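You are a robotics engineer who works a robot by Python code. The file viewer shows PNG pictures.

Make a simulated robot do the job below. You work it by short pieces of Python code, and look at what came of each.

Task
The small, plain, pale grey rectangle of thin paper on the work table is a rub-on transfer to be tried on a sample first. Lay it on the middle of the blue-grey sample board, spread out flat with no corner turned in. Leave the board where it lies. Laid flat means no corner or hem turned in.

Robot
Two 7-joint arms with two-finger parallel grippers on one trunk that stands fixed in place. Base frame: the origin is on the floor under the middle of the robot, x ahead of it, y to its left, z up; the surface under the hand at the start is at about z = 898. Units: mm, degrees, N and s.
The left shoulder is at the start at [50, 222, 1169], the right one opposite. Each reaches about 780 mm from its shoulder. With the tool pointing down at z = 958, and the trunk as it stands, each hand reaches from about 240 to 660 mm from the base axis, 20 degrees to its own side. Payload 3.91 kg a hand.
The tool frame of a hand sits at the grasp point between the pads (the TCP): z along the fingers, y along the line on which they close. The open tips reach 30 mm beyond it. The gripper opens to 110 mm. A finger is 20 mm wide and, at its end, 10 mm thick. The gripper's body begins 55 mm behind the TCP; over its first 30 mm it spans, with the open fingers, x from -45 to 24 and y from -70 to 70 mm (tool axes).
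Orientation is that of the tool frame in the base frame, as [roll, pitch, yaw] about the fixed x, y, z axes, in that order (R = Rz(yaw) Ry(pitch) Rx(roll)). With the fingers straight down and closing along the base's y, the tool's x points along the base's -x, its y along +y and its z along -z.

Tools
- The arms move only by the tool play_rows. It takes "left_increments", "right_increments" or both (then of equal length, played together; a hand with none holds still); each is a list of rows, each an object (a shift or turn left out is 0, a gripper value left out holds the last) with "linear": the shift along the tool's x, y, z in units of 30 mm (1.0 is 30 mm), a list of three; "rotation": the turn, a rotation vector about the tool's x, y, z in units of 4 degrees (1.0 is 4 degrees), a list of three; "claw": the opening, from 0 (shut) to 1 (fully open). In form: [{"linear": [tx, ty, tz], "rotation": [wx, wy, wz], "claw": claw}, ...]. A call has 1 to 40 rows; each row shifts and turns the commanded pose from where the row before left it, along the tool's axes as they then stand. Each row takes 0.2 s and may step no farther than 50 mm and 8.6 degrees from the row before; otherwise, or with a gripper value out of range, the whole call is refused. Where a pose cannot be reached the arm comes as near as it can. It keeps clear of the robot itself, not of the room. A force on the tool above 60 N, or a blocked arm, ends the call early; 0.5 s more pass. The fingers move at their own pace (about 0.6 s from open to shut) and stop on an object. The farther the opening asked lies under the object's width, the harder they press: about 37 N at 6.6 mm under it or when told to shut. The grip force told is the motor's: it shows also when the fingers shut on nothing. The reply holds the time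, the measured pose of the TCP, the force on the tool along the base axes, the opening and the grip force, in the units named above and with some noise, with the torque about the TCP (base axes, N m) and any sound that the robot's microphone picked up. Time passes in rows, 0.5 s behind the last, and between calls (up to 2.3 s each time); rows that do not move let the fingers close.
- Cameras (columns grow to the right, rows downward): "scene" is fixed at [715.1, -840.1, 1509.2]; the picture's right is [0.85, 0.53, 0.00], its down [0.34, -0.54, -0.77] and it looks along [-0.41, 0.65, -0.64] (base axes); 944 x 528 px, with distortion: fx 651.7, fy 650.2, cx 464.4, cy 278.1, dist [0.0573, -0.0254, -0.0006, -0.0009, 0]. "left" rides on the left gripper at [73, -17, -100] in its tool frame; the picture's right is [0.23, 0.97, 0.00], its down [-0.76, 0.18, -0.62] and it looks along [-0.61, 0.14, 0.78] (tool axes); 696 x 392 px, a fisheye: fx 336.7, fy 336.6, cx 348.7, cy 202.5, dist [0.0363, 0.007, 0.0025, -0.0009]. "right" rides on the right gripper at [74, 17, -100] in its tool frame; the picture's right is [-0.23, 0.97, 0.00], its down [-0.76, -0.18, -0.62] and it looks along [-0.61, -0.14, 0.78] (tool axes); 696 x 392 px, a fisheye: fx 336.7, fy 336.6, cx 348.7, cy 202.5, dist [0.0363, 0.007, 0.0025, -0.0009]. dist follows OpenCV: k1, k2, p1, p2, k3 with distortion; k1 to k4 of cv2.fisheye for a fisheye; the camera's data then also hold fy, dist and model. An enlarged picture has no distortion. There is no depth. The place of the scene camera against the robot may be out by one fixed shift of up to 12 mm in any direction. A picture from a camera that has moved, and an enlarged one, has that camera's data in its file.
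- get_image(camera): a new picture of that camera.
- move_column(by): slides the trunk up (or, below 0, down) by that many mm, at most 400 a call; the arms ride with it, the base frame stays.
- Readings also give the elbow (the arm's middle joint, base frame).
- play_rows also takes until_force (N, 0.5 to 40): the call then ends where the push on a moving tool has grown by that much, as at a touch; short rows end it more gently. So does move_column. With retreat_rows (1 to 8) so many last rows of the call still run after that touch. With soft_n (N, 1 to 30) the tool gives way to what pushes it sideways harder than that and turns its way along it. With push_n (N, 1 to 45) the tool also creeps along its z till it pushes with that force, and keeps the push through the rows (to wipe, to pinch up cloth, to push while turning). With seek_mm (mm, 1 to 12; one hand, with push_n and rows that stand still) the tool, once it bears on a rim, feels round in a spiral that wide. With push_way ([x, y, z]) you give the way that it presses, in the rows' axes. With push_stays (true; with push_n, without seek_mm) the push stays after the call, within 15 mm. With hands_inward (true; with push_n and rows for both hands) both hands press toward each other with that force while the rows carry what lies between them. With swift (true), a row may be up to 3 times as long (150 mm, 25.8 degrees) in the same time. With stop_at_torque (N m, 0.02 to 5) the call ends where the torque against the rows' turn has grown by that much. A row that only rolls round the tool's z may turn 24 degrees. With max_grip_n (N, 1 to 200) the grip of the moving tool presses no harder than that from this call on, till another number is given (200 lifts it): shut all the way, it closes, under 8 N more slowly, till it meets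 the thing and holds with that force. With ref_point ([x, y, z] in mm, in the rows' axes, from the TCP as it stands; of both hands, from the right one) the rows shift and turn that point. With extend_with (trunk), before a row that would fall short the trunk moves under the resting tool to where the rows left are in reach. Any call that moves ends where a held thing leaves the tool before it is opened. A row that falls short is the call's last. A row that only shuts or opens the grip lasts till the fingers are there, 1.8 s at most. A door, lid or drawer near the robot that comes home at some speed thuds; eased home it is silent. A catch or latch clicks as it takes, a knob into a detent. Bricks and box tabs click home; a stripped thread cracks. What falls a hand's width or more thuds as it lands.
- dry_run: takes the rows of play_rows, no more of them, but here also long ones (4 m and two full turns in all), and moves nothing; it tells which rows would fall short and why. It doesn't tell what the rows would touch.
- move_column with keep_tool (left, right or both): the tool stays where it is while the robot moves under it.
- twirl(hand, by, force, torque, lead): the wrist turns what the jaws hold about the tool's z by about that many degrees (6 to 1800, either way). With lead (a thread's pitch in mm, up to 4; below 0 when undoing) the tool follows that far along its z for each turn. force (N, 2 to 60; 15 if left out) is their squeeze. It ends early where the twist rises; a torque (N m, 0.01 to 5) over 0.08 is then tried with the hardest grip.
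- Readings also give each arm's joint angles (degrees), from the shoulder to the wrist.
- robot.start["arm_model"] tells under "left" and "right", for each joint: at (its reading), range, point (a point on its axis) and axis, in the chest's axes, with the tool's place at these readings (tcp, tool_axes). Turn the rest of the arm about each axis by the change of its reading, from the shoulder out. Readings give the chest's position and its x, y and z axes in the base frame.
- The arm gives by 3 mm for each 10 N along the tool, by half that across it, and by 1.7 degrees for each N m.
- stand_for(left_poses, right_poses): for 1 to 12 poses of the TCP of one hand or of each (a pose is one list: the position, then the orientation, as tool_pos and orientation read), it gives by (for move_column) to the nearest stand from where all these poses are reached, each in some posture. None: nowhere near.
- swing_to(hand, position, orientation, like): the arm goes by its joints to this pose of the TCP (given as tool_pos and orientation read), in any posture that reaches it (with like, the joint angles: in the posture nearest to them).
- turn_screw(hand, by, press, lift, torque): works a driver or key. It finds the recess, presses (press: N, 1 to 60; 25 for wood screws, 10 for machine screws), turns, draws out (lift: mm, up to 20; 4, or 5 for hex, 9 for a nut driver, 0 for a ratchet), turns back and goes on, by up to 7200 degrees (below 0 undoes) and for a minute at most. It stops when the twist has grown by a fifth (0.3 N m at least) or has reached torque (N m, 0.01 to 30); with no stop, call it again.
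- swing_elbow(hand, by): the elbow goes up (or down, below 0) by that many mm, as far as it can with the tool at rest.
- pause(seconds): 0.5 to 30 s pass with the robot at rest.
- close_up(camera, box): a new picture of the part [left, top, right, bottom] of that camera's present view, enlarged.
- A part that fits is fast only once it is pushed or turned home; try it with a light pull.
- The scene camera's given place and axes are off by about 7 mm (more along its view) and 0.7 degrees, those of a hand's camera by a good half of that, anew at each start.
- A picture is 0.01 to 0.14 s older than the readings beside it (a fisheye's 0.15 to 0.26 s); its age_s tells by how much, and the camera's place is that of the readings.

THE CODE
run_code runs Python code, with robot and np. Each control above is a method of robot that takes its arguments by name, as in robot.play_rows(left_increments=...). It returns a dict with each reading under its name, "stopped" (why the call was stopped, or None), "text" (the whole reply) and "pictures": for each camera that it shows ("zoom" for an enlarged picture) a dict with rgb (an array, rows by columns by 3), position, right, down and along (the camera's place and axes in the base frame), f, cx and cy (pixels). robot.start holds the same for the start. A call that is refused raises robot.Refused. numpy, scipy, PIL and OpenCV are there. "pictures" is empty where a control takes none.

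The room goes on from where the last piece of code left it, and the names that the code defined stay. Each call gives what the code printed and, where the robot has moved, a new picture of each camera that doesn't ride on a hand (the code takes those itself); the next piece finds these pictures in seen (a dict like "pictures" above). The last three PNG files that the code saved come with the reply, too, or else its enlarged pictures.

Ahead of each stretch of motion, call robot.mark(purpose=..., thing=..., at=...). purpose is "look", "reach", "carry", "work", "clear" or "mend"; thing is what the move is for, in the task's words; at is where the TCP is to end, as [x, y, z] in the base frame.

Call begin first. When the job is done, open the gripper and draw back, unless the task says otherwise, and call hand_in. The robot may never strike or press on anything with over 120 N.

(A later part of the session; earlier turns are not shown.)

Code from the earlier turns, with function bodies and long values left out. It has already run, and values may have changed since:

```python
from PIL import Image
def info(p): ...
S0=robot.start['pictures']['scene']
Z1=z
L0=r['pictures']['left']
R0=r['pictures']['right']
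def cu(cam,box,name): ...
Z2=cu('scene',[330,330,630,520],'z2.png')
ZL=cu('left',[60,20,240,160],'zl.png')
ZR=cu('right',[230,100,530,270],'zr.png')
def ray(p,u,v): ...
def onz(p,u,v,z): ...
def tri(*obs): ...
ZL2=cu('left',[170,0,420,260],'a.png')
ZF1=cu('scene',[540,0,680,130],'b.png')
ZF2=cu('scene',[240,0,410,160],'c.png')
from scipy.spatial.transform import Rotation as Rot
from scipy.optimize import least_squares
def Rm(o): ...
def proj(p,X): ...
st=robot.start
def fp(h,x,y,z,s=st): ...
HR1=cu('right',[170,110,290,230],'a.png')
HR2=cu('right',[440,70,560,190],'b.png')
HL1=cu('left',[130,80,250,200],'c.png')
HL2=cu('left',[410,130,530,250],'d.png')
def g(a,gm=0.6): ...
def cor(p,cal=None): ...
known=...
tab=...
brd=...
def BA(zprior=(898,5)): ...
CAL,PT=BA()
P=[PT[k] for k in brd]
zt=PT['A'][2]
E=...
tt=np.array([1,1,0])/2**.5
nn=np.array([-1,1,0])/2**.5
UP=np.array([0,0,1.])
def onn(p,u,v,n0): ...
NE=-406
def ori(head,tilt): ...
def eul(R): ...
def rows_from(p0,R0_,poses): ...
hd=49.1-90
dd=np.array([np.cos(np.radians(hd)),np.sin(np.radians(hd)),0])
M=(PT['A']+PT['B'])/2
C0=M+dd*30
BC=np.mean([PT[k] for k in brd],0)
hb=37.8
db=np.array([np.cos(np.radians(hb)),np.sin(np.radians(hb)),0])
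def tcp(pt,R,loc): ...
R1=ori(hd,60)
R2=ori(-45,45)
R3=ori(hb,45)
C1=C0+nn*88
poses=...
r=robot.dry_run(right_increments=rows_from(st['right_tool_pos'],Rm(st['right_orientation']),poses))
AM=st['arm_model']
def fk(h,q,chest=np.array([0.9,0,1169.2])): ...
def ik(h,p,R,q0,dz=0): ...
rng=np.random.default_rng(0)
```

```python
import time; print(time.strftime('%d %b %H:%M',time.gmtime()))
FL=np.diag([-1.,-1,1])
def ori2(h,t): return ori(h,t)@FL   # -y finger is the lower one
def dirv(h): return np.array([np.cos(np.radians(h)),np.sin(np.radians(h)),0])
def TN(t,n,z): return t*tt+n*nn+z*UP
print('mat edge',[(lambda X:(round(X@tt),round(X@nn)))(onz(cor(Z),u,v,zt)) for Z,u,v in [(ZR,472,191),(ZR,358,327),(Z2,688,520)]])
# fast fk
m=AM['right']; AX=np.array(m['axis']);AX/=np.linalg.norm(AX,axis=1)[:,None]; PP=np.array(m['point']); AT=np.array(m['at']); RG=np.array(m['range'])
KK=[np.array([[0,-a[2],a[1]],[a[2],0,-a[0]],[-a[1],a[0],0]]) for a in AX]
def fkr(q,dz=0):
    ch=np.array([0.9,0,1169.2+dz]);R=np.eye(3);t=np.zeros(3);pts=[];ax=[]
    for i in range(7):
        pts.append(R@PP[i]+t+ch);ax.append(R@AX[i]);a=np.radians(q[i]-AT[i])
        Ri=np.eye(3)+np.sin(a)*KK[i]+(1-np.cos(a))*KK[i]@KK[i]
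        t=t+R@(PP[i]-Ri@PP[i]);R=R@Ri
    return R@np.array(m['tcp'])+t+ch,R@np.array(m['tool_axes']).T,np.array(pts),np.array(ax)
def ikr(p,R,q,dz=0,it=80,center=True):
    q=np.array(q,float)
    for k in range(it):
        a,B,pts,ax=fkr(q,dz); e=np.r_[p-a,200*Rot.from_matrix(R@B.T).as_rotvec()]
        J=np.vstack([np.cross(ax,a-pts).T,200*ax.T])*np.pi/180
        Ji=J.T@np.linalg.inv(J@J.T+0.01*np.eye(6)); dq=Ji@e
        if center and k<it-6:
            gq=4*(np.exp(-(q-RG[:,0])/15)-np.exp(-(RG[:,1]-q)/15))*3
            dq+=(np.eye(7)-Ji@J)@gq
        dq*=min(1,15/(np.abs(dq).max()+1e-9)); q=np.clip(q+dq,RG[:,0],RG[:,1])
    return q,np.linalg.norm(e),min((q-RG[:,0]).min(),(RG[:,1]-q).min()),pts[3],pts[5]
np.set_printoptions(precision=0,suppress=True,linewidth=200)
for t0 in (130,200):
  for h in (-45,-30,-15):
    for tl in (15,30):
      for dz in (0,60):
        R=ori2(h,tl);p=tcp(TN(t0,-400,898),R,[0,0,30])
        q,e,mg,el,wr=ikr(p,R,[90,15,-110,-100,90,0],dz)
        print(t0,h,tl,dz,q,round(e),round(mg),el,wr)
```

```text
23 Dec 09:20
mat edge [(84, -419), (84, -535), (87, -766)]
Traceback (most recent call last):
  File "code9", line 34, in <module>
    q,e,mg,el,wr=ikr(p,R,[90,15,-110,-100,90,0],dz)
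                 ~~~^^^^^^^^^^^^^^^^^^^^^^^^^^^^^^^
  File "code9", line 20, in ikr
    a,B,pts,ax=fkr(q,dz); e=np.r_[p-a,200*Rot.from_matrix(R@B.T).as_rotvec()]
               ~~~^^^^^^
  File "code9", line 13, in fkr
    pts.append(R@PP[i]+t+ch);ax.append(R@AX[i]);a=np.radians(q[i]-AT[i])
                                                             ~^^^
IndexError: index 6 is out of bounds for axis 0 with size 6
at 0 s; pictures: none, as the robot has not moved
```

```python
for t0 in (150,210):
  for h in (-45,-30,-15):
    for tl in (15,30):
      for dz in (-60,0,60):
        R=ori2(h,tl);p=tcp(TN(t0,-400,898),R,[0,0,30])
        q,e,mg,el,wr=ikr(p,R,[90,15,-110,115,-100,90,30],dz)
        print(t0,h,tl,dz,q,round(e),round(mg),el,wr)
```

```text
150 -45 15 -60 [ 111.  -11. -141.  124. -107.  109.   88.] 0 6 [ 328. -156. 1197.] [239. -26. 955.]
150 -45 15 0 [  97.  -10. -145.  116. -116.  113.   89.] 0 2 [ 342. -162. 1188.] [239. -26. 955.]
150 -45 15 60 [  84.   -7. -147.  106. -125.  115.   87.] 1 0 [ 341. -174. 1181.] [239. -26. 955.]
150 -45 30 -60 [ 115.    2. -134.  129. -109.  100.   79.] 0 13 [ 326. -219. 1224.] [ 254.  -42. 1008.]
150 -45 30 0 [ 102.    2. -137.  123. -118.  104.   81.] 0 10 [ 345. -219. 1217.] [ 254.  -42. 1008.]
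150 -45 30 60 [  89.    3. -139.  115. -128.  107.   80.] 0 8 [ 348. -227. 1209.] [ 254.  -42. 1008.]
150 -30 15 -60 [ 110.   -8. -145.  134. -124.  110.   89.] 0 2 [ 331. -167. 1196.] [205. -70. 955.]
150 -30 15 0 [  96.   -6. -147.  125. -133.  115.   88.] 14 0 [ 346. -181. 1181.] [204. -63. 960.]
150 -30 15 60 [  82.   -2. -147.  115. -144.  115.   83.] 28 0 [ 343. -199. 1174.] [205. -57. 964.]
150 -30 30 -60 [ 115.    8. -137.  139. -126.  101.   74.] 0 5 [ 327. -249. 1219.] [ 224.  -81. 1008.]
150 -30 30 0 [ 101.    8. -140.  132. -136.  105.   75.] 0 7 [ 345. -249. 1210.] [ 224.  -81. 1008.]
150 -30 30 60 [  88.    9. -142.  123. -146.  107.   73.] 0 5 [ 346. -256. 1203.] [ 224.  -81. 1008.]
150 -15 15 -60 [ 107.    0. -147.  143. -149.  115.   82.] 30 0 [ 340. -211. 1181.] [ 181. -107.  964.]
150 -15 15 0 [  93.    3. -147.  133. -158.  115.   78.] 54 0 [ 349. -223. 1171.] [182. -94. 973.]
150 -15 15 60 [  81.    5. -147.  122. -164.  115.   74.] 48 0 [ 342. -239. 1168.] [189. -88. 976.]
150 -15 30 -60 [ 110.   21. -139.  144. -150.  103.   60.] 16 0 [ 321. -317. 1192.] [ 217. -124. 1004.]
150 -15 30 0 [  99.   17. -145.  139. -158.  104.   64.] 0 2 [ 338. -298. 1200.] [ 205. -127. 1008.]
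150 -15 30 60 [  89.   15. -147.  130. -164.  104.   66.] 7 0 [ 341. -289. 1205.] [ 207. -122. 1012.]
210 -45 15 -60 [ 108.  -11. -138.  111. -110.  109.   76.] 0 6 [ 330. -150. 1186.] [281.  16. 955.]
210 -45 15 0 [  95.  -11. -140.  103. -119.  112.   77.] 0 3 [ 341. -154. 1180.] [281.  16. 955.]
210 -45 15 60 [  82.   -9. -141.   94. -129.  114.   74.] 0 1 [ 338. -165. 1173.] [281.  16. 955.]
210 -45 30 -60 [ 112.   -1. -130.  115. -109.  100.   69.] 0 15 [ 331. -203. 1210.] [ 297.    0. 1008.]
210 -45 30 0 [ 100.   -1. -133.  110. -118.  103.   71.] 0 12 [ 346. -202. 1208.] [ 297.    0. 1008.]
210 -45 30 60 [  88.   -0. -134.  102. -128.  105.   70.] 0 10 [ 348. -207. 1203.] [ 297.    0. 1008.]
210 -30 15 -60 [ 109.   -7. -140.  123. -126.  109.   76.] 0 6 [ 333. -171. 1190.] [247. -28. 955.]
210 -30 15 0 [  95.   -6. -143.  115. -135.  112.   76.] 0 3 [ 346. -178. 1181.] [247. -28. 955.]
210 -30 15 60 [  82.   -4. -144.  105. -145.  114.   72.] 0 1 [ 342. -190. 1174.] [247. -28. 955.]
210 -30 30 -60 [ 112.    6. -131.  126. -125.   99.   65.] 0 16 [ 332. -236. 1209.] [ 266.  -39. 1008.]
210 -30 30 0 [ 100.    5. -134.  121. -134.  102.   66.] 0 13 [ 347. -234. 1205.] [ 266.  -39. 1008.]
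210 -30 30 60 [  88.    5. -136.  112. -143.  103.   65.] 0 11 [ 348. -236. 1203.] [ 266.  -39. 1008.]
210 -15 15 -60 [ 108.   -0. -145.  132. -147.  109.   72.] 0 2 [ 339. -209. 1187.] [226. -79. 955.]
210 -15 15 0 [  95.    1. -147.  124. -156.  112.   71.] 5 0 [ 349. -214. 1179.] [226. -76. 957.]
210 -15 15 60 [  83.    3. -147.  113. -164.  112.   67.] 12 0 [ 344. -223. 1176.] [227. -71. 960.]
210 -15 30 -60 [ 109.   16. -133.  135. -144.   98.   54.] 0 9 [ 329. -291. 1193.] [ 247.  -85. 1008.]
210 -15 30 0 [  99.   13. -138.  129. -153.   99.   58.] 0 9 [ 342. -278. 1201.] [ 247.  -85. 1008.]
210 -15 30 60 [  90.   11. -142.  120. -159.   98.   60.] 0 5 [ 346. -265. 1211.] [ 247.  -85. 1008.]
at 0 s; pictures: none, as the robot has not moved
```

```python
PC=np.mean([PT[k] for k in 'ABCD'],0); print(PC,PC@tt,PC@nn)
TG=170
hl=-52.2; dl=dirv(hl)
plan=[(tcp(PC+UP*80,ori2(49.1,90),[0,0,30]),ori2(49.1,90)),(tcp(PC,ori2(49.1,90),[0,0,30]),ori2(49.1,90)),
(tcp(TN(TG,-406-37,zt),ori2(-45,90),[0,0,30]),ori2(-45,90)),
(tcp(TN(TG,-385,zt),ori2(-45,28),[0,0,30]),ori2(-45,28)),
(tcp(TN(TG,-403,zt),ori2(-45,28),[0,0,30]),ori2(-45,28)),
(tcp(TN(TG-30,-450,zt+130),ori2(-45,35),[0,0,30]),ori2(-45,35)),
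(tcp(BC+dl*50+UP*125,ori2(hl,35),[0,0,30]),ori2(hl,35)),
(tcp(BC-dl*45+UP*10,ori2(hl,40),[0,0,30]),ori2(hl,40)),
(tcp(BC-dl*80+UP*20,ori2(hl,45),[0,0,30]),ori2(hl,45))]
for dz in (0,-60):
  q=[120,20,-130,85,-90,80,-50]
  for p,R in plan:
    q,e,mg,el,wr=ikr(p,R,q,dz);print(dz,p,q,round(e),round(mg),el,wr)
qs=ikr(*plan[0],[120,20,-130,85,-90,80,-50])[0]
for s in np.linspace(0,1,11):
    a,B,pts,_=fkr(AT+(qs-AT)*s);print(round(s,1),a,B[:,2]*100,pts[3],pts[5])
```

```text
[ 511. -211.  897.] 212.03866572125403 -510.0087733717937
0 [ 511. -211. 1007.] [ 104.   39. -106.   84.  -79.   84.  -96.] 0 31 [ 289. -394. 1222.] [ 511. -211. 1197.]
0 [ 511. -211.  927.] [  91.   39. -102.   84.  -88.   79.  -95.] 0 36 [ 295. -394. 1171.] [ 511. -211. 1117.]
0 [ 433. -193.  927.] [  92.   46. -102.  105.  -92.   79.   14.] 0 36 [ 270. -425. 1172.] [ 434. -193. 1117.]
0 [ 374. -133.  911.] [ 101.   -4. -136.  118. -115.  105.   81.] 0 10 [ 344. -189. 1213.] [ 255.  -15. 1001.]
0 [ 386. -146.  911.] [ 101.    0. -137.  118. -118.  105.   79.] 0 10 [ 346. -209. 1211.] [ 268.  -27. 1001.]
0 [ 400. -202. 1044.] [ 126.   23. -129.  133. -110.   98.   58.] 0 11 [ 284. -323. 1326.] [ 290.  -92. 1153.]
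0 [ 469. -453. 1051.] [ 102.   75. -106.  117. -144.   90.    6.] 0 20 [ 145. -505. 1184.] [ 374. -330. 1160.]
0 [ 412. -379.  938.] [  90.   68. -115.  127. -150.   94.   30.] 0 14 [ 178. -492. 1161.] [ 323. -264. 1060.]
0 [ 391. -353.  950.] [  93.   68. -114.  132. -142.   97.   32.] 0 12 [ 180. -491. 1169.] [ 309. -247. 1084.]
-60 [ 511. -211. 1007.] [ 112.   37. -108.   82.  -72.   89.  -97.] 0 26 [ 283. -388. 1198.] [ 511. -211. 1197.]
-60 [ 511. -211.  927.] [ 101.   39. -105.   85.  -81.   83.  -95.] 0 32 [ 291. -395. 1149.] [ 511. -211. 1117.]
-60 [ 433. -193.  927.] [ 103.   47. -105.  106.  -83.   83.   13.] 0 32 [ 265. -425. 1152.] [ 434. -193. 1117.]
-60 [ 374. -133.  911.] [ 114.   -4. -133.  124. -106.  101.   79.] 0 14 [ 326. -189. 1219.] [ 255.  -15. 1001.]
-60 [ 386. -146.  911.] [ 114.    0. -134.  124. -110.  101.   76.] 0 13 [ 329. -208. 1217.] [ 268.  -27. 1001.]
-60 [ 400. -202. 1044.] [ 136.   26. -125.  132. -102.   98.   49.] 0 12 [ 249. -337. 1300.] [ 290.  -92. 1153.]
-60 [ 469. -453. 1051.] [ 112.   74. -105.  116. -137.   94.   -1.] 0 21 [ 144. -504. 1141.] [ 374. -330. 1160.]
-60 [ 412. -379.  938.] [ 100.   71. -112.  131. -142.   99.   24.] 0 13 [ 165. -498. 1121.] [ 323. -264. 1060.]
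-60 [ 391. -353.  950.] [ 106.   69. -114.  135. -132.  101.   27.] 0 9 [ 170. -494. 1136.] [ 309. -247. 1084.]
0.0 [ 228. -333. 1211.] [   0.    0. -100.] [  -2. -481. 1308.] [ 228. -333. 1401.]
0.1 [ 252. -352. 1193.] [  4.  17. -98.] [   5. -501. 1266.] [ 244. -385. 1380.]
0.2 [ 280. -362. 1170.] [  7.  31. -95.] [  22. -513. 1227.] [ 267. -422. 1350.]
0.3 [ 312. -361. 1142.] [  7.  42. -90.] [  49. -519. 1194.] [ 300. -441. 1314.]
0.4 [ 346. -347. 1114.] [  4.  49. -87.] [  83. -519. 1168.] [ 338. -440. 1279.]
0.5 [ 379. -323. 1087.] [  0.  52. -85.] [ 122. -511. 1152.] [ 379. -421. 1249.]
0.6 [ 410. -292. 1062.] [ -4.  50. -86.] [ 163. -498. 1147.] [ 418. -388. 1226.]
0.7 [ 437. -260. 1041.] [ -8.  44. -89.] [ 203. -478. 1152.] [ 452. -344. 1210.]
0.8 [ 461. -233. 1023.] [ -9.  34. -94.] [ 238. -454. 1168.] [ 478. -297. 1201.]
0.9 [ 485. -215. 1010.] [ -7.  19. -98.] [ 268. -426. 1192.] [ 497. -250. 1196.]
1.0 [ 511. -211. 1007.] [  -0.   -0. -100.] [ 289. -394. 1222.] [ 511. -211. 1197.]
at 0 s; pictures: none, as the robot has not moved
```

```python
np.set_printoptions(precision=1,suppress=True,linewidth=200)
Ra=ori2(49.1,90); pa=tcp(PC+UP*60,Ra,[0,0,30])
qs=ikr(pa,Ra,[104,39,-106,84,-79,84,-96])[0]
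robot.mark(purpose='reach',thing='rub-on transfer paper',at=(PC+UP*30).tolist())
r=robot.swing_to(hand='right',position=pa.tolist(),orientation=eul(Ra).tolist(),like=qs.tolist()); print(r['text']); last=r
def gi(cam,name=None):
    p=robot.get_image(camera=cam)['pictures'][cam]; p['cam']=cam
    if name: Image.fromarray(p['rgb']).save(name)
    return p
def cu(cam,box,name=None):
    z=robot.close_up(camera=cam,box=box)['pictures']['zoom']; z['cam']=cam
    if name: Image.fromarray(z['rgb']).save(name)
    return z
R1=gi('right','r.png')
ZR1=cu('right',[180,90,540,330],'zr.png'); print(info(ZR1)); print({k:proj(cor(ZR1),PT[k]) for k in tab})
```

```text
clock: 3.6
left_tool_pos: [403.7, 1.2, 1148.9]
left_orientation: [-180.0, 0.0, -179.9]
left_contact_force: [-0.2, 0.1, -0.9]
left_wrist_torque: [0.01, -0.01, 0.02]
left_grip_width: 110.1
left_finger_force: 0.0
left_joint angles: [125.9, 12.2, -103.0, 87.4, -54.9, 87.9, -109.5]
left_elbow: [291.1, 266.7, 1336.0]
right_tool_pos: [510.2, -209.7, 986.3]
right_orientation: [-179.9, -0.1, 138.8]
right_contact_force: [0.1, 0.3, 0.5]
right_wrist_torque: [-0.02, 0.01, 0.01]
right_grip_width: 110.1
right_finger_force: 0.0
right_joint angles: [99.0, 39.2, -102.0, 84.1, -82.4, 84.6, -95.1]
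right_elbow: [289.7, -396.7, 1200.5]
trunk travel left (down, up): [-411.0, 72.0]
chest position: [1.0, -0.0, 1168.9]
chest axes: [[1.0, 0.0, -0.0001], [0.0, 1.0, -0.0001], [0.0001, 0.0001, 1.0]]
{'position': array([ 468. , -149. , 1087.5]), 'right': array([ 0.8,  0.6, -0. ]), 'down': array([ 0.5, -0.6,  0.6]), 'along': array([ 0.4, -0.5, -0.8]), 'f': 566.7, 'cx': 321.7, 'cy': 332.1, 'age_s': 0.189, 'rgb': (696, 696, 3), 'cam': 'right'}
{'dot1': array([102.8,  21.7]), 'dot2': array([181.4,  16.4]), 'A': array([92.5, 73.7]), 'D': array([189.3, 281.5]), 'B': array([518.1, -42.2]), 'C': array([523.6, 213.2]), 'dot3': array([309.2, 437.6])}
at 4 s; pictures: scene, r.png, zr.png
```

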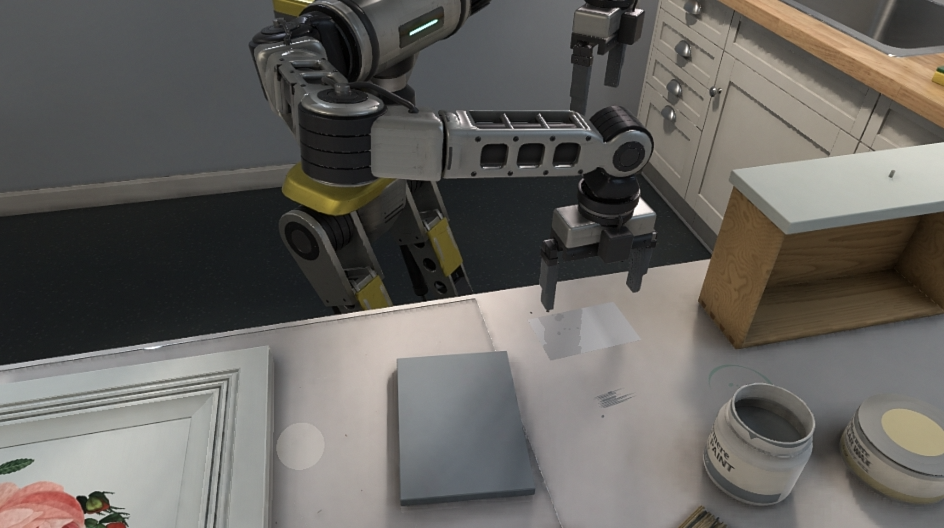

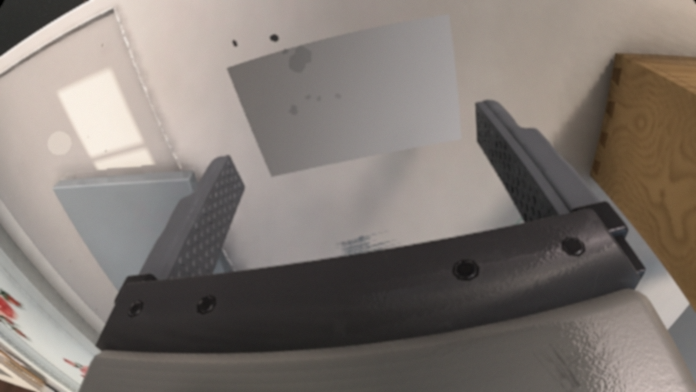

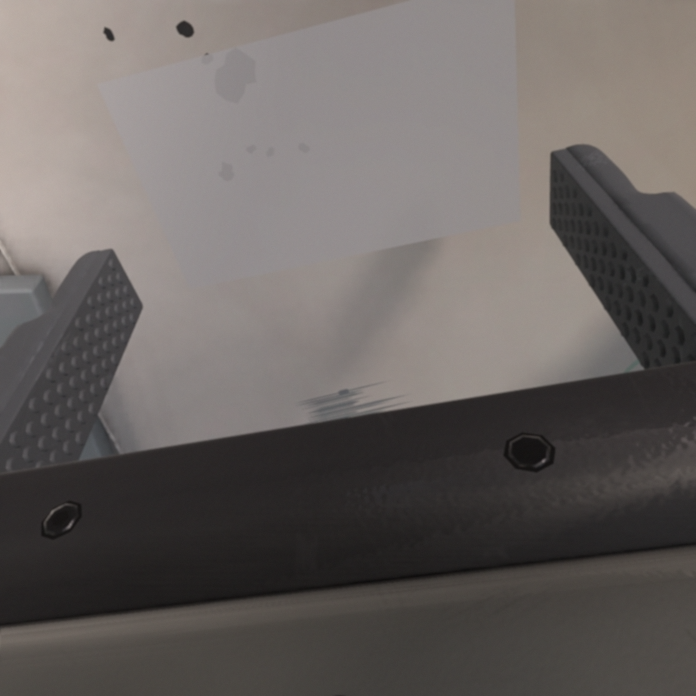

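```python
tab['dot1'].append((ZR1,109,34));tab['dot2'].append((ZR1,185,29));tab['A'].append((ZR1,99,84));tab['D'].append((ZR1,190,288));tab['C'].append((ZR1,520,224))
CAL,PT=BA((898,3)); print(CAL)
for n in PT: print(n,PT[n])
P=[PT[k] for k in 'ABCD'];print([np.linalg.norm(P[i]-P[(i+1)%4]).round(1) for i in range(4)],np.mean(P,0))
P=[PT[k] for k in brd];print([np.linalg.norm(P[i]-P[(i+1)%4]).round(1) for i in range(4)],np.mean(P,0))
zt=PT['A'][2]
E=[onz(cor(Z1),0,56,zt),onz(cor(Z1),375,0,zt),onz(cor(ZL),340,10,zt),onz(cor(ZL),690,428,zt)]
print([e@nn for e in E])
```

```text
cost 29.85056827957252 123 2.473614924734147
{'scene': array([ 0.6, -0.7, -2.8,  0.6, -0.2, -0.3]), 'left': array([ 9.9, -0.9,  5.4, -0.2, -0.3, -0.3]), 'right': array([-0.7,  0.8,  3.8, -0.4, -0.4,  0.1])}
dot1 [ 436.9 -220.3  897.2]
dot2 [ 455.2 -205.5  897.2]
A [ 439.8 -235.9  897.2]
D [ 500.1 -288.4  897.2]
B [ 524.6 -138.3  897.2]
C [ 585.4 -191.6  897.2]
dot3 [ 592.6 -337.5  897.2]
b1 [ 338.7 -399.5  908.4]
b2 [ 449.8 -314.8  908.4]
b3 [ 571.8 -471.9  908.4]
b4 [ 461.2 -557.4  908.4]
[np.float64(129.3), np.float64(80.9), np.float64(129.0), np.float64(80.0)] [ 512.5 -213.6  897.2]
[np.float64(139.8), np.float64(199.0), np.float64(139.8), np.float64(199.9)] [ 455.4 -435.9  908.4]
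[np.float64(-409.2616323628642), np.float64(-408.87578440805316), np.float64(-408.2529508937242), np.float64(-406.80661998124395)]
at 4 s; pictures: none, as the robot has not moved
```

```python
from scipy.spatial.transform import Slerp
NE=-408.5
PC=np.mean([PT[k] for k in 'ABCD'],0); BC=np.mean([PT[k] for k in brd],0)
def cur(r=None):
    r=r or last; return np.array(r['right_tool_pos']),Rm(r['right_orientation'])
def show(r):
    global last; last=r
    p,R=cur(r); tip=p+R[:,2]*30
    print('t',r['clock'],'stop',r['stopped'],'| pos',p,r['right_orientation'],'tip t,n,z',np.array([tip@tt,tip@nn,tip[2]]),'F',r['right_contact_force'],'T',r['right_wrist_torque'],'w',r['right_grip_width'],r['right_finger_force'],'q',r['right_joint angles'],'el',r['right_elbow'])
def seg(a,b,n,ease=True):
    sl=Slerp([0,1],Rot.from_matrix([a[1],b[1]]));out=[]
    for i in range(1,n+1):
        s=i/n
        if ease: s=0.5*s+0.5*(3*s*s-2*s**3)
        c=None
        if len(b)>2 and b[2] is not None: c=b[2] if len(a)<3 or a[2] is None else a[2]+(b[2]-a[2])*s
        out.append((a[0]+(b[0]-a[0])*s,sl(min(s,1)).as_matrix(),c))
    return out
p0,R0_=cur()
ps=seg((p0,R0_,1.0),(PC+UP*38,Ra,34/110),5)
show(robot.play_rows(right_increments=rows_from(p0,R0_,ps)))
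r=robot.play_rows(right_increments=[{'linear':[0,0,1.2/30]}]*12,until_force=2.0); show(r)
R2=gi('right','r.png'); z=cu('scene',[510,280,668,380],'z.png')
```

```text
t 5.0 stop None | pos [ 513.7 -214.2  935.4] [180.0, 0.0, 139.4] tip t,n,z [ 211.8 -514.7  905.4] F [-0.8, -0.6, 0.2] T [0.0, 0.01, 0.02] w 34.1 0.0 q [93.5, 39.0, -103.5, 83.0, -85.9, 79.1, -96.1] el [293.6, -392.6, 1178.2]
t 7.1 stop stopped in row 8 (right hand): the force on the tool changed by as much as was asked; the commanded pose now lies on the row's line, as far along as the tool got | pos [ 512.8 -214.7  929.8] [180.0, 0.0, 139.4] tip t,n,z [ 210.8 -514.4  899.8] F [-0.5, -0.2, 0.2] T [0.0, -0.01, 0.01] w 34.1 0.1 q [92.8, 38.9, -103.6, 82.8, -86.4, 78.4, -96.1] el [294.5, -393.9, 1173.7]
at 7 s; pictures: scene, r.png, z.png
```

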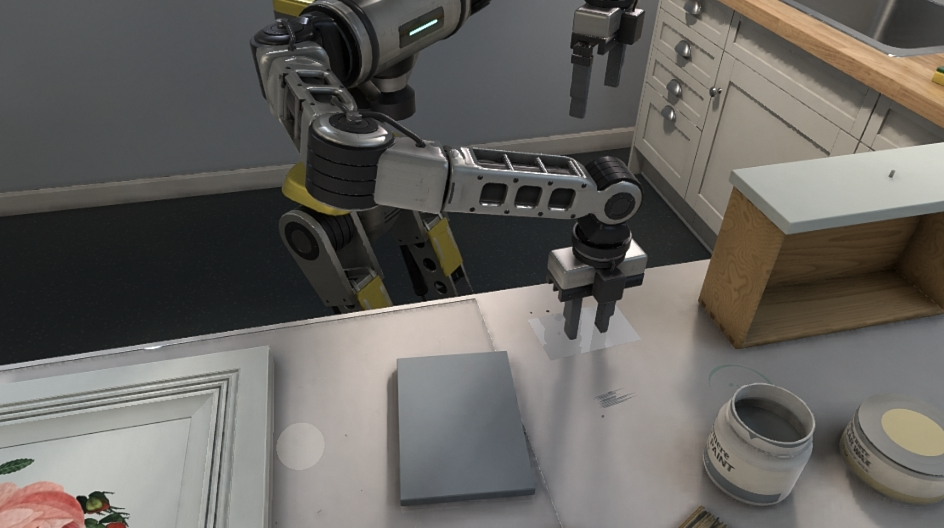

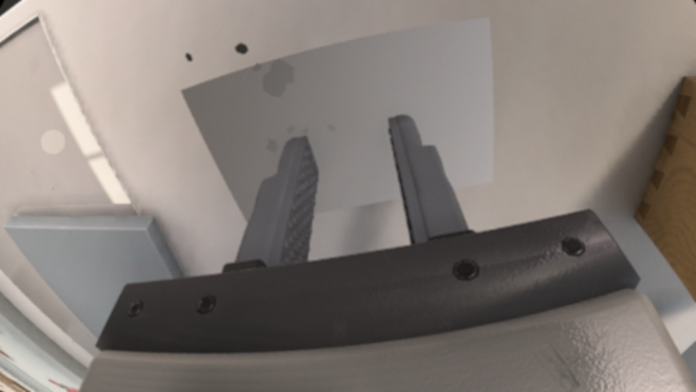

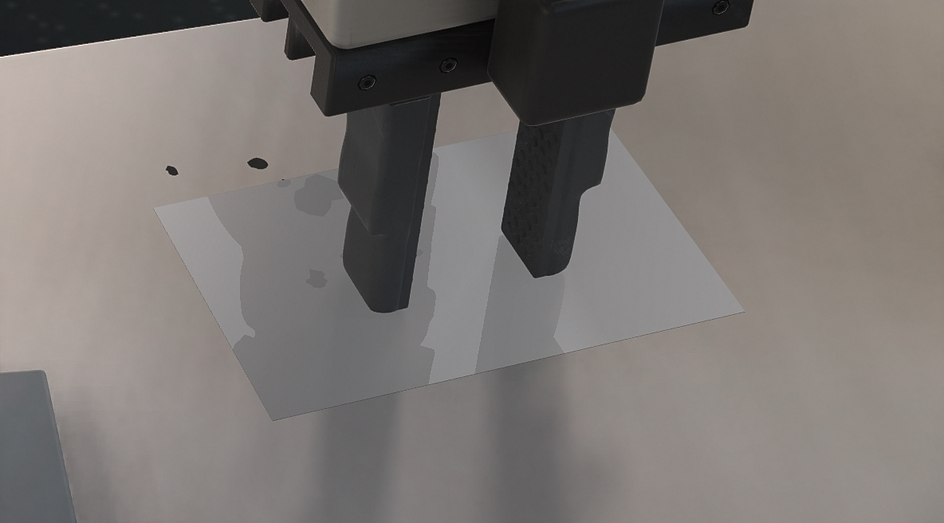

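```python
p0,R0_=cur()
TG=172
Rb=ori2(-44.7,90); pb=TN(TG,NE-65,p0[2])
ps=[(p0,R0_)]*3+seg((p0,R0_),(pb,Rb),15)
rows=rows_from(p0,R0_,ps)
print(robot.dry_run(right_increments=rows)['text'])
robot.mark(purpose='work',thing='rub-on transfer paper (slide it to the table edge)',at=pb.tolist())
r=robot.play_rows(right_increments=rows,push_n=4,push_stays=True); show(r)
R3=gi('right','r.png'); z=cu('scene',[470,260,660,380],'z.png')
```

```text
every row is in reach
t 11.2 stop None | pos [ 457.5 -213.1  929.6] [179.8, -0.5, 45.5] tip t,n,z [ 173.1 -474.3  899.6] F [0.4, 0.2, 3.1] T [0.06, 0.05, 0.02] w 33.8 0.1 q [92.8, 46.7, -103.1, 99.4, -90.1, 78.5, 7.0] el [266.2, -425.4, 1176.0]
at 11 s; pictures: scene, r.png, z.png
```

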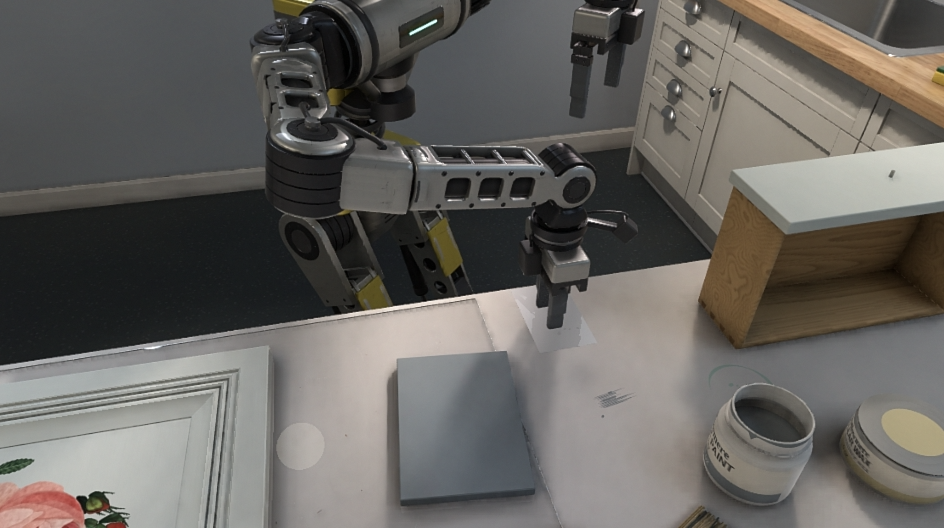

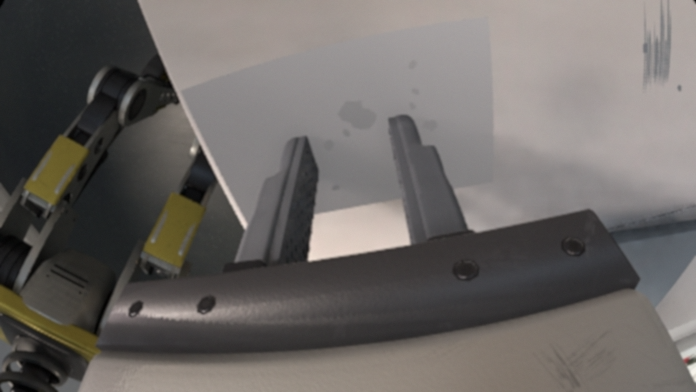

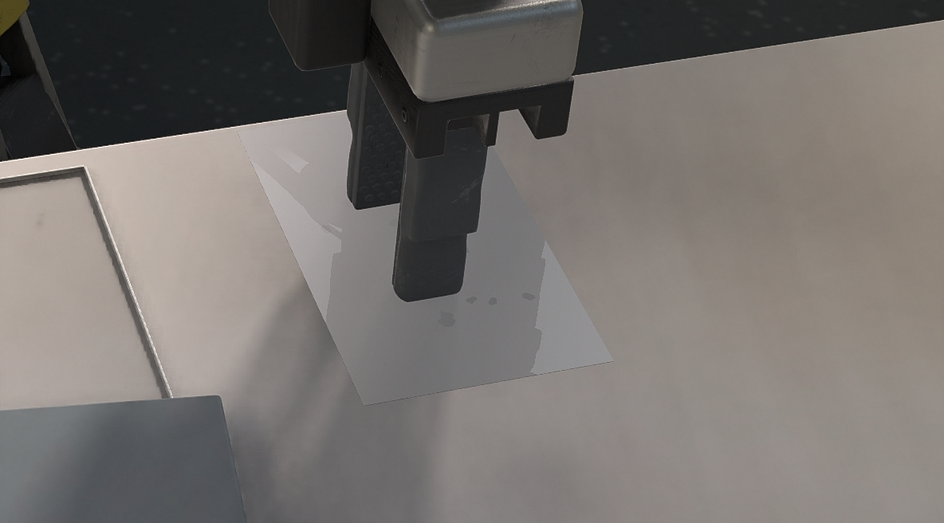

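```python
p0,R0_=cur()
pb=p0+nn*31
robot.mark(purpose='work',thing='rub-on transfer paper (slide it to the table edge)',at=pb.tolist())
r=robot.play_rows(right_increments=rows_from(p0,R0_,seg((p0,R0_),(pb,R0_),6)),push_n=4,push_stays=True); show(r)
R4=gi('right','r.png'); ZS4=cu('scene',[470,260,660,380],'z.png'); ZL4=cu('left',[90,0,260,140],'zl.png')
```

```text
t 12.8 stop None | pos [ 436.3 -191.5  929.1] [179.9, -0.3, 45.3] tip t,n,z [ 173.3 -444.   899.1] F [0.2, -0.9, 3.6] T [0.03, 0.06, -0.01] w 33.8 0.0 q [92.8, 45.8, -102.9, 104.7, -91.0, 78.8, 13.4] el [271.6, -422.4, 1176.1]
at 13 s; pictures: scene, r.png, z.png, zl.png
```

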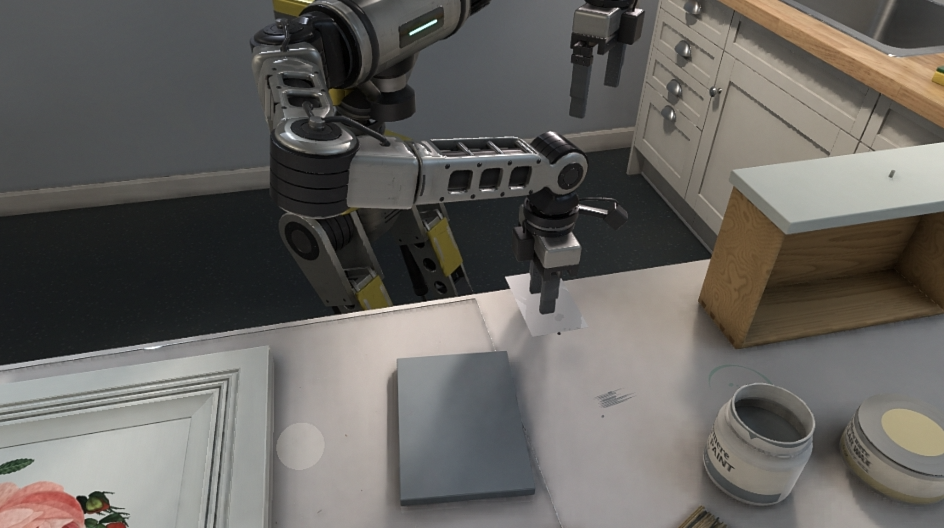

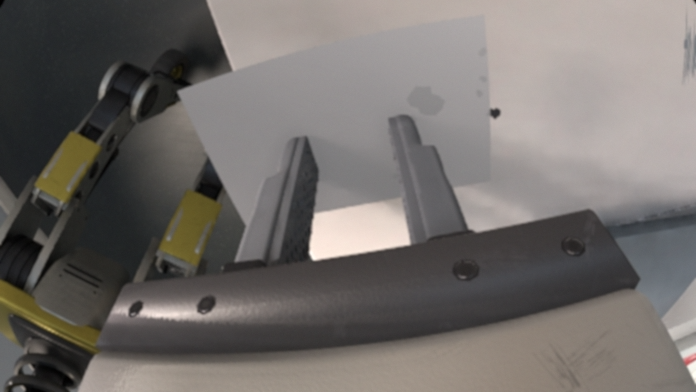

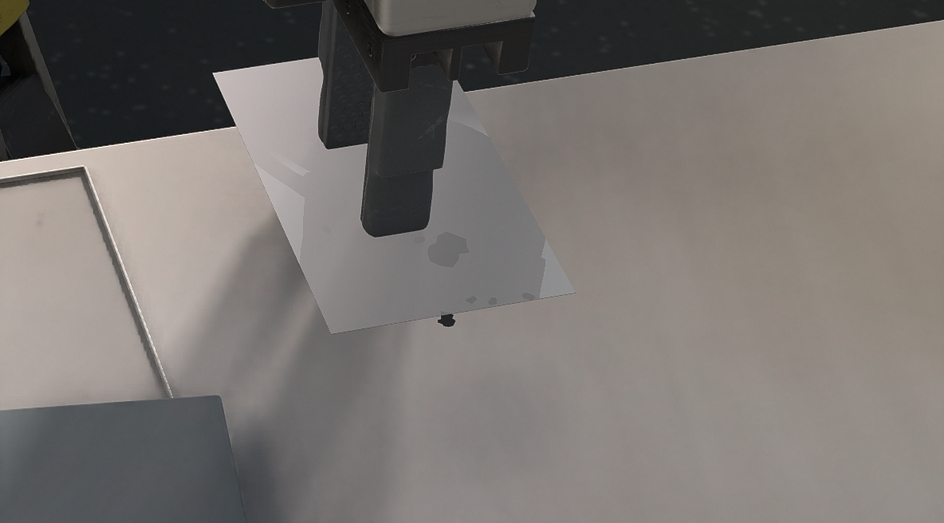

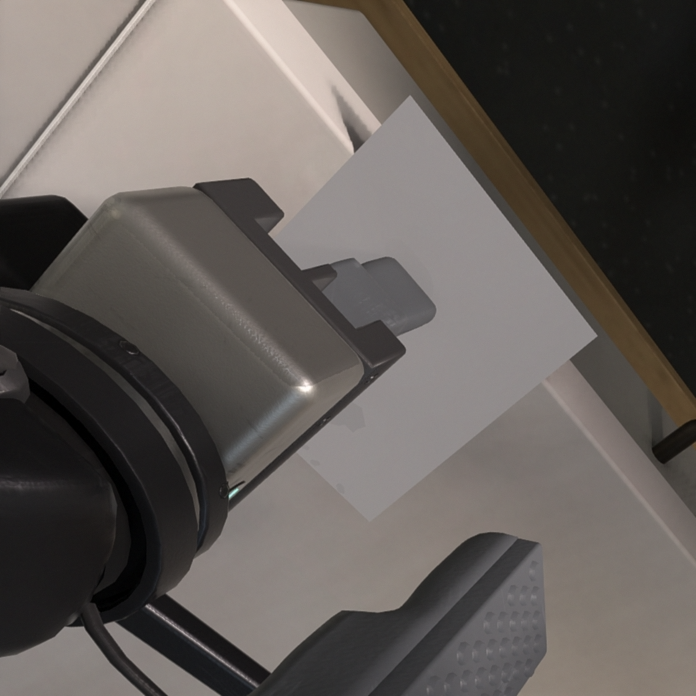

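```python
def tn(X): return np.array([X@tt,X@nn,X[2]])
ZP=898.5
print('hand',[tn(onz(cor(R4),u,v,ZP)) for u,v in [(178,90),(484,15),(490,181),(232,70),(207,2)]])
print('scene',[tn(onz(cor(ZS4),u,v,ZP)) for u,v in [(213,73),(331,334),(576,293),(235,126),(465,92)]])
print('left',[tn(onz(cor(ZL4),u,v,ZP)) for u,v in [(410,95),(597,335),(370,521)]])
print(tn(tri((cor(R4),178,90),(cor(ZS4),213,73),(cor(ZL4),410,95))[0]))
from scipy.interpolate import PchipInterpolator, CubicSpline
HP=-44.8
def P_(t,n,z,tl,w=None,h=None):
    R=ori2(HP if h is None else h,tl); return (tcp(TN(t,n,z),R,[0,0,30]),R,None if w is None else w/110)
key=np.array([[0,-444,899.1,90,34],[2,-442,911,88,34],[6,-414,931,66,40],[10,-381,930,41,44],[13,-379,912,32,44],[17,-404,900,32,44]])
f=PchipInterpolator(key[:,0],key[:,1:])
ps=[P_(173,*f(i)) for i in range(1,18)]
for p,R,c in ps:
    w=c*55; print(tn(p+R@[0,-w,30])[1:],tn(p+R@[0,-w-10,30])[1:],tn(p+R@[0,w,30])[1:])
p0,R0_=cur(); rows=rows_from(p0,R0_,ps)
print(robot.dry_run(right_increments=rows)['text'])
ps2=ps+[P_(160,-420,960,30),P_(100,-500,990,30,h=-48),(tcp(BC+UP*70,ori2(hl,32),[0,0,30]),ori2(hl,32)),(tcp(BC-dl*42+UP*10,ori2(hl,35),[0,0,30]),ori2(hl,35)),(tcp(BC-dl*90+UP*20,ori2(hl,40),[0,0,30]),ori2(hl,40))]
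print(robot.dry_run(right_increments=rows_from(p0,R0_,ps2))['text'])
```

```text
hand [array([ 219.4, -378. ,  898.5]), array([ 219.8, -505.1,  898.5]), array([ 140.7, -505.7,  898.5]), array([ 219.8, -404.9,  898.5]), array([ 248.7, -405.2,  898.5])]
scene [array([ 137.9, -382.1,  898.5]), array([ 139.3, -512.5,  898.5]), array([ 219.5, -511.8,  898.5]), array([ 137.6, -410.7,  898.5]), array([ 218.6, -410.6,  898.5])]
left [array([ 139.8, -379.3,  898.5]), array([ 219.3, -378.5,  898.5]), array([ 220.3, -508.9,  898.5])]
[ 166.2 -370.9  888. ]
[-426.4  905.1] [-416.4  905. ] [-460.4  905.4]
[-425.   910.4] [-415.   910.1] [-459.   911.6]
[-420.9  915.6] [-410.9  914.7] [-455.4  918.8]
[-413.1  920.3] [-403.3  918.4] [-448.9  927.2]
[-404.   923.1] [-394.5  920.1] [-440.6  934.7]
[-395.7  922.9] [-386.6  918.8] [-432.3  939.1]
[-387.   920.5] [-378.4  915.4] [-422.6  941.4]
[-377.4  917.8] [-369.5  911.7] [-411.2  943.7]
[-369.7  915.3] [-362.5  908.4] [-401.1  945.6]
[-366.6  913.4] [-360.   905.8] [-395.4  946.6]
[-366.7  908.4] [-360.7  900.4] [-393.2  943.6]
[-367.1  900. ] [-361.6  891.7] [-391.4  936.7]
[-367.3  893.3] [-362.   884.9] [-390.7  930.7]
[-369.3  889.4] [-364.   880.9] [-392.7  926.7]
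[-374.7  886. ] [-369.4  877.5] [-398.1  923.3]
[-382.7  883.2] [-377.4  874.7] [-406.   920.5]
[-392.3  881.3] [-387.   872.9] [-415.7  918.7]
every row is in reach
every row is in reach
at 13 s; pictures: scene
```

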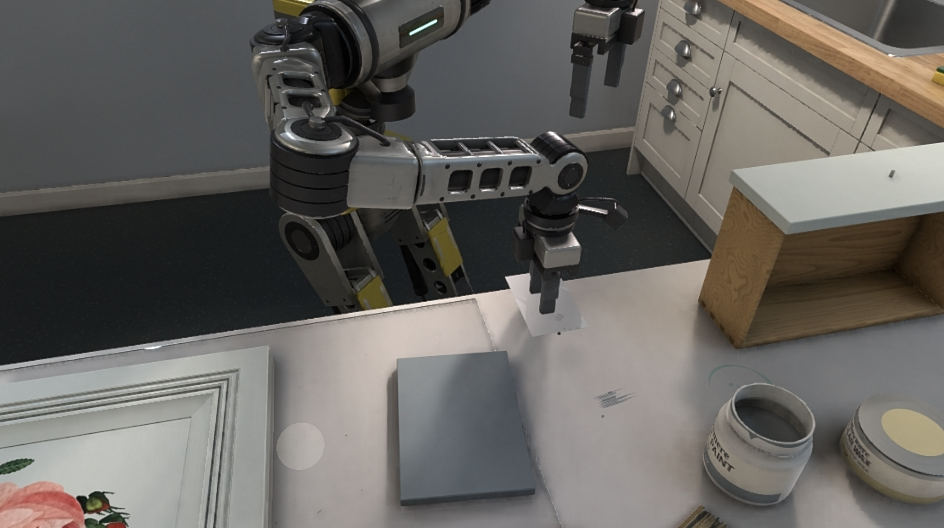

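```python
key=np.array([[0,173.3,-444,899.1,90,34],[2,173.5,-442,911,88,34],[6,176,-413,931,66,44],[10,178,-379,930,41,44],[13,178,-376.5,912,31,44],[16,178,-395,901.5,30,44],[18,178,-401,900,30,44]])
f=PchipInterpolator(key[:,0],key[:,1:])
ps=[P_(*f(i)) for i in range(1,19)]
ps=[(p,R,(None if i<3 else 44/110)) for i,(p,R,c) in enumerate(ps)]
p0,R0_=cur(); rows=rows_from(p0,R0_,ps)
d=robot.dry_run(right_increments=rows)['text']; print(d)
if d.startswith('every'):
    robot.mark(purpose='reach',thing='rub-on transfer paper (its free end)',at=ps[-1][0].tolist())
    show(robot.play_rows(right_increments=rows))
    R5=gi('right','r.png'); ZS5=cu('scene',[450,230,660,360],'z.png'); ZR5=cu('right',[250,40,470,240],'zr.png')
```

```text
every row is in reach
t 16.9 stop None | pos [ 390.1 -139.3  912.6] [120.1, 0.0, 45.3] tip t,n,z [ 177.5 -400.3  897.6] F [-0.1, -0.5, 0.5] T [-0.01, 0.03, 0.0] w 44.1 0.1 q [102.4, 0.1, -135.7, 117.4, -117.2, 102.1, 76.8] el [343.1, -209.5, 1216.3]
at 17 s; pictures: scene, r.png, z.png, zr.png
```

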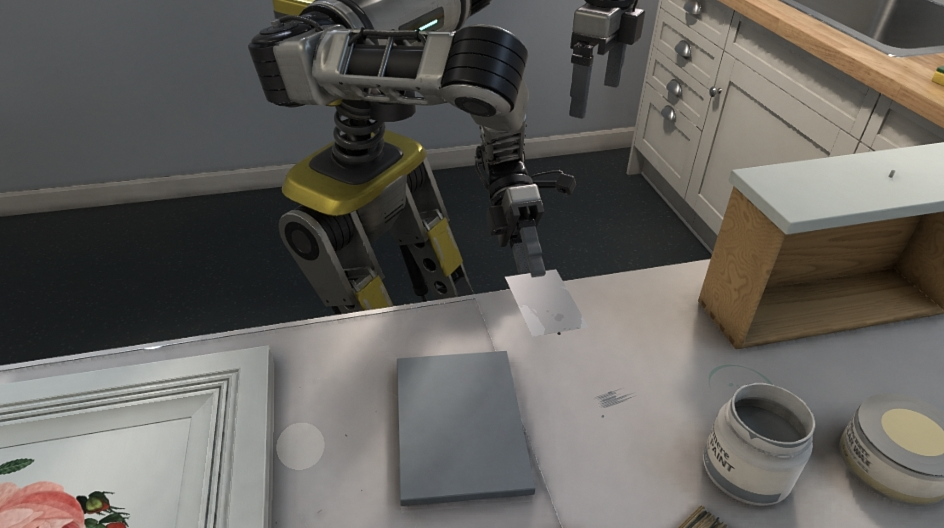

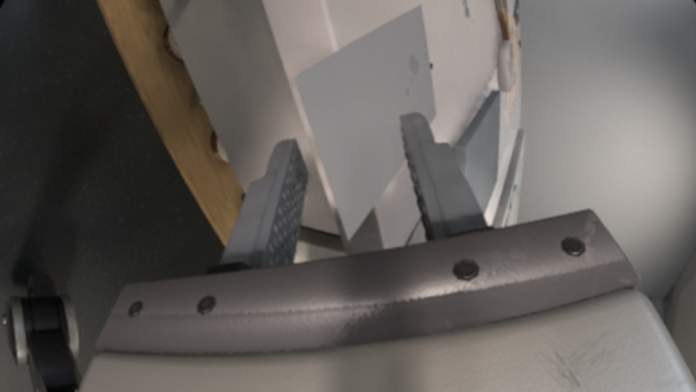

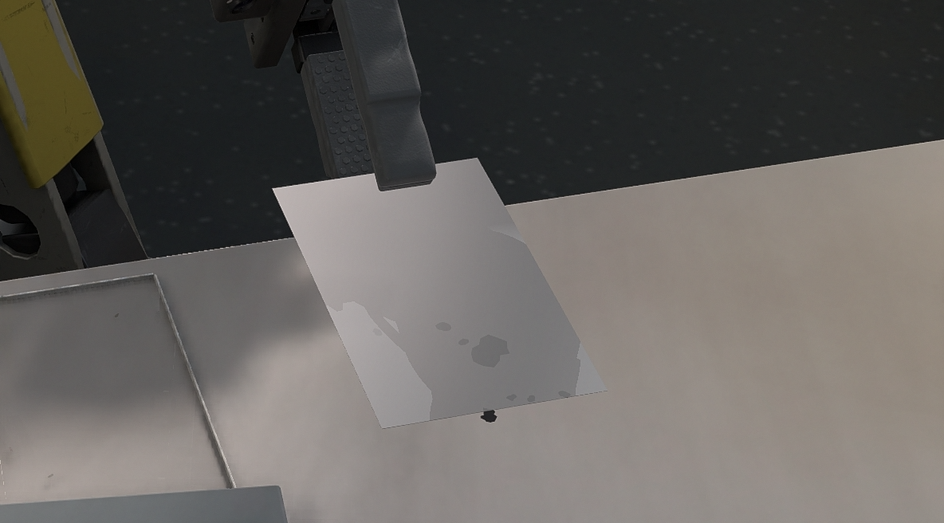

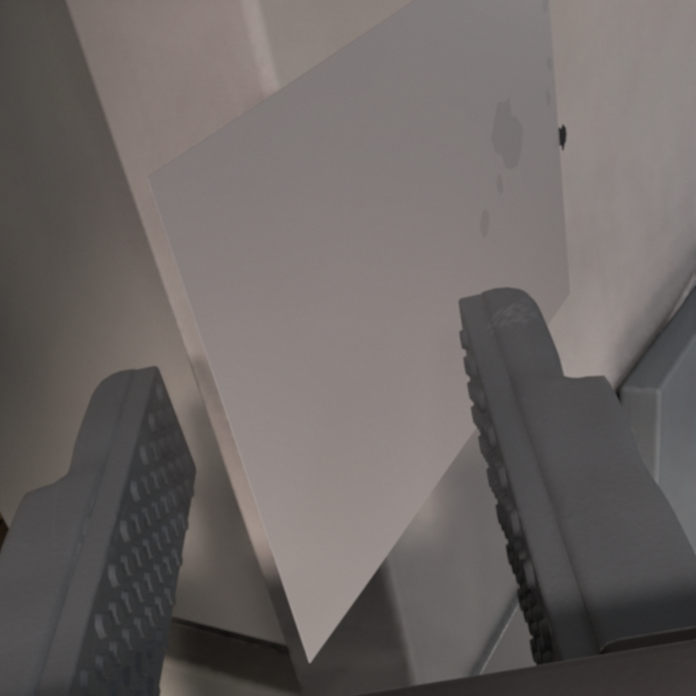

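```python
for z in (898.5,897,895):
    print(z,[tn(onz(cor(ZR5),u,v,z)) for u,v in [(149,176),(310,664),(266,93),(243,0),(408,660)]])
print(tn(tri((cor(ZR5),149,176),(cor(R4),178,90))[0]),tn(tri((cor(R5),421,6),(cor(R4),484,15))[0]))
print(tn(tri((cor(ZR5),149,176),(cor(ZS5),478,158))[0]),tn(tri((cor(ZR5),310,664),(cor(ZS5),273,188))[0]))
p0,R0_=cur()
print([proj(cor(ZR5),p0+R0_@q) for q in [(10,-22,30),(-10,-22,30),(10,22,30)]],[proj(cor(ZS5),p0+R0_@q) for q in [(10,22,30),(-10,22,30)]])
```

```text
898.5 [array([ 219.8, -377.8,  898.5]), array([ 141.9, -377.7,  898.5]), array([ 220.3, -402.8,  898.5]), array([ 230.9, -402.7,  898.5]), array([ 116.3, -404.1,  898.5])]
897 [array([ 219.2, -379.4,  897. ]), array([ 139.8, -379.3,  897. ]), array([ 219.8, -404.9,  897. ]), array([ 230.5, -404.8,  897. ]), array([ 113.7, -406.2,  897. ])]
895 [array([ 218.4, -381.5,  895. ]), array([ 137. , -381.4,  895. ]), array([ 219.1, -407.6,  895. ]), array([ 230.1, -407.6,  895. ]), array([ 110.2, -409. ,  895. ])]
[ 219.6 -377.9  898.4] [ 219.1 -505.7  897.1]
[ 218.9 -379.7  896.7] [ 138.7 -379.9  896.4]
[array([165.5, 368.7]), array([205.6, 477.1]), array([460.7, 305.1])] [array([429.5, 179.9]), array([376.6, 187.7])]
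at 17 s; pictures: none, as the robot has not moved
```

```python
p0,R0_=cur()
ps=[(p0+UP*2*s,R0_,0.0) for s in (0.3,0.6,0.85,1.0)]
rows=rows_from(p0,R0_,ps)+[{'claw':0.0}]
robot.mark(purpose='reach',thing='rub-on transfer paper (its free end)',at=ps[-1][0].tolist())
show(robot.play_rows(right_increments=rows,max_grip_n=15))
R6=gi('right','r.png'); ZS6=cu('scene',[450,230,660,360],'z.png'); ZR6=cu('right',[250,0,490,260],'zr.png')
```

```text
t 20.0 stop None | pos [ 390.2 -138.7  913.7] [120.1, 0.0, 45.3] tip t,n,z [ 178.  -399.9  898.7] F [0.9, 0.4, 0.1] T [-0.03, 0.01, 0.03] w 1.6 15.3 q [102.6, 0.2, -135.6, 117.6, -117.2, 102.1, 76.7] el [343.5, -208.7, 1221.3]
at 20 s; pictures: scene, r.png, z.png, zr.png
```

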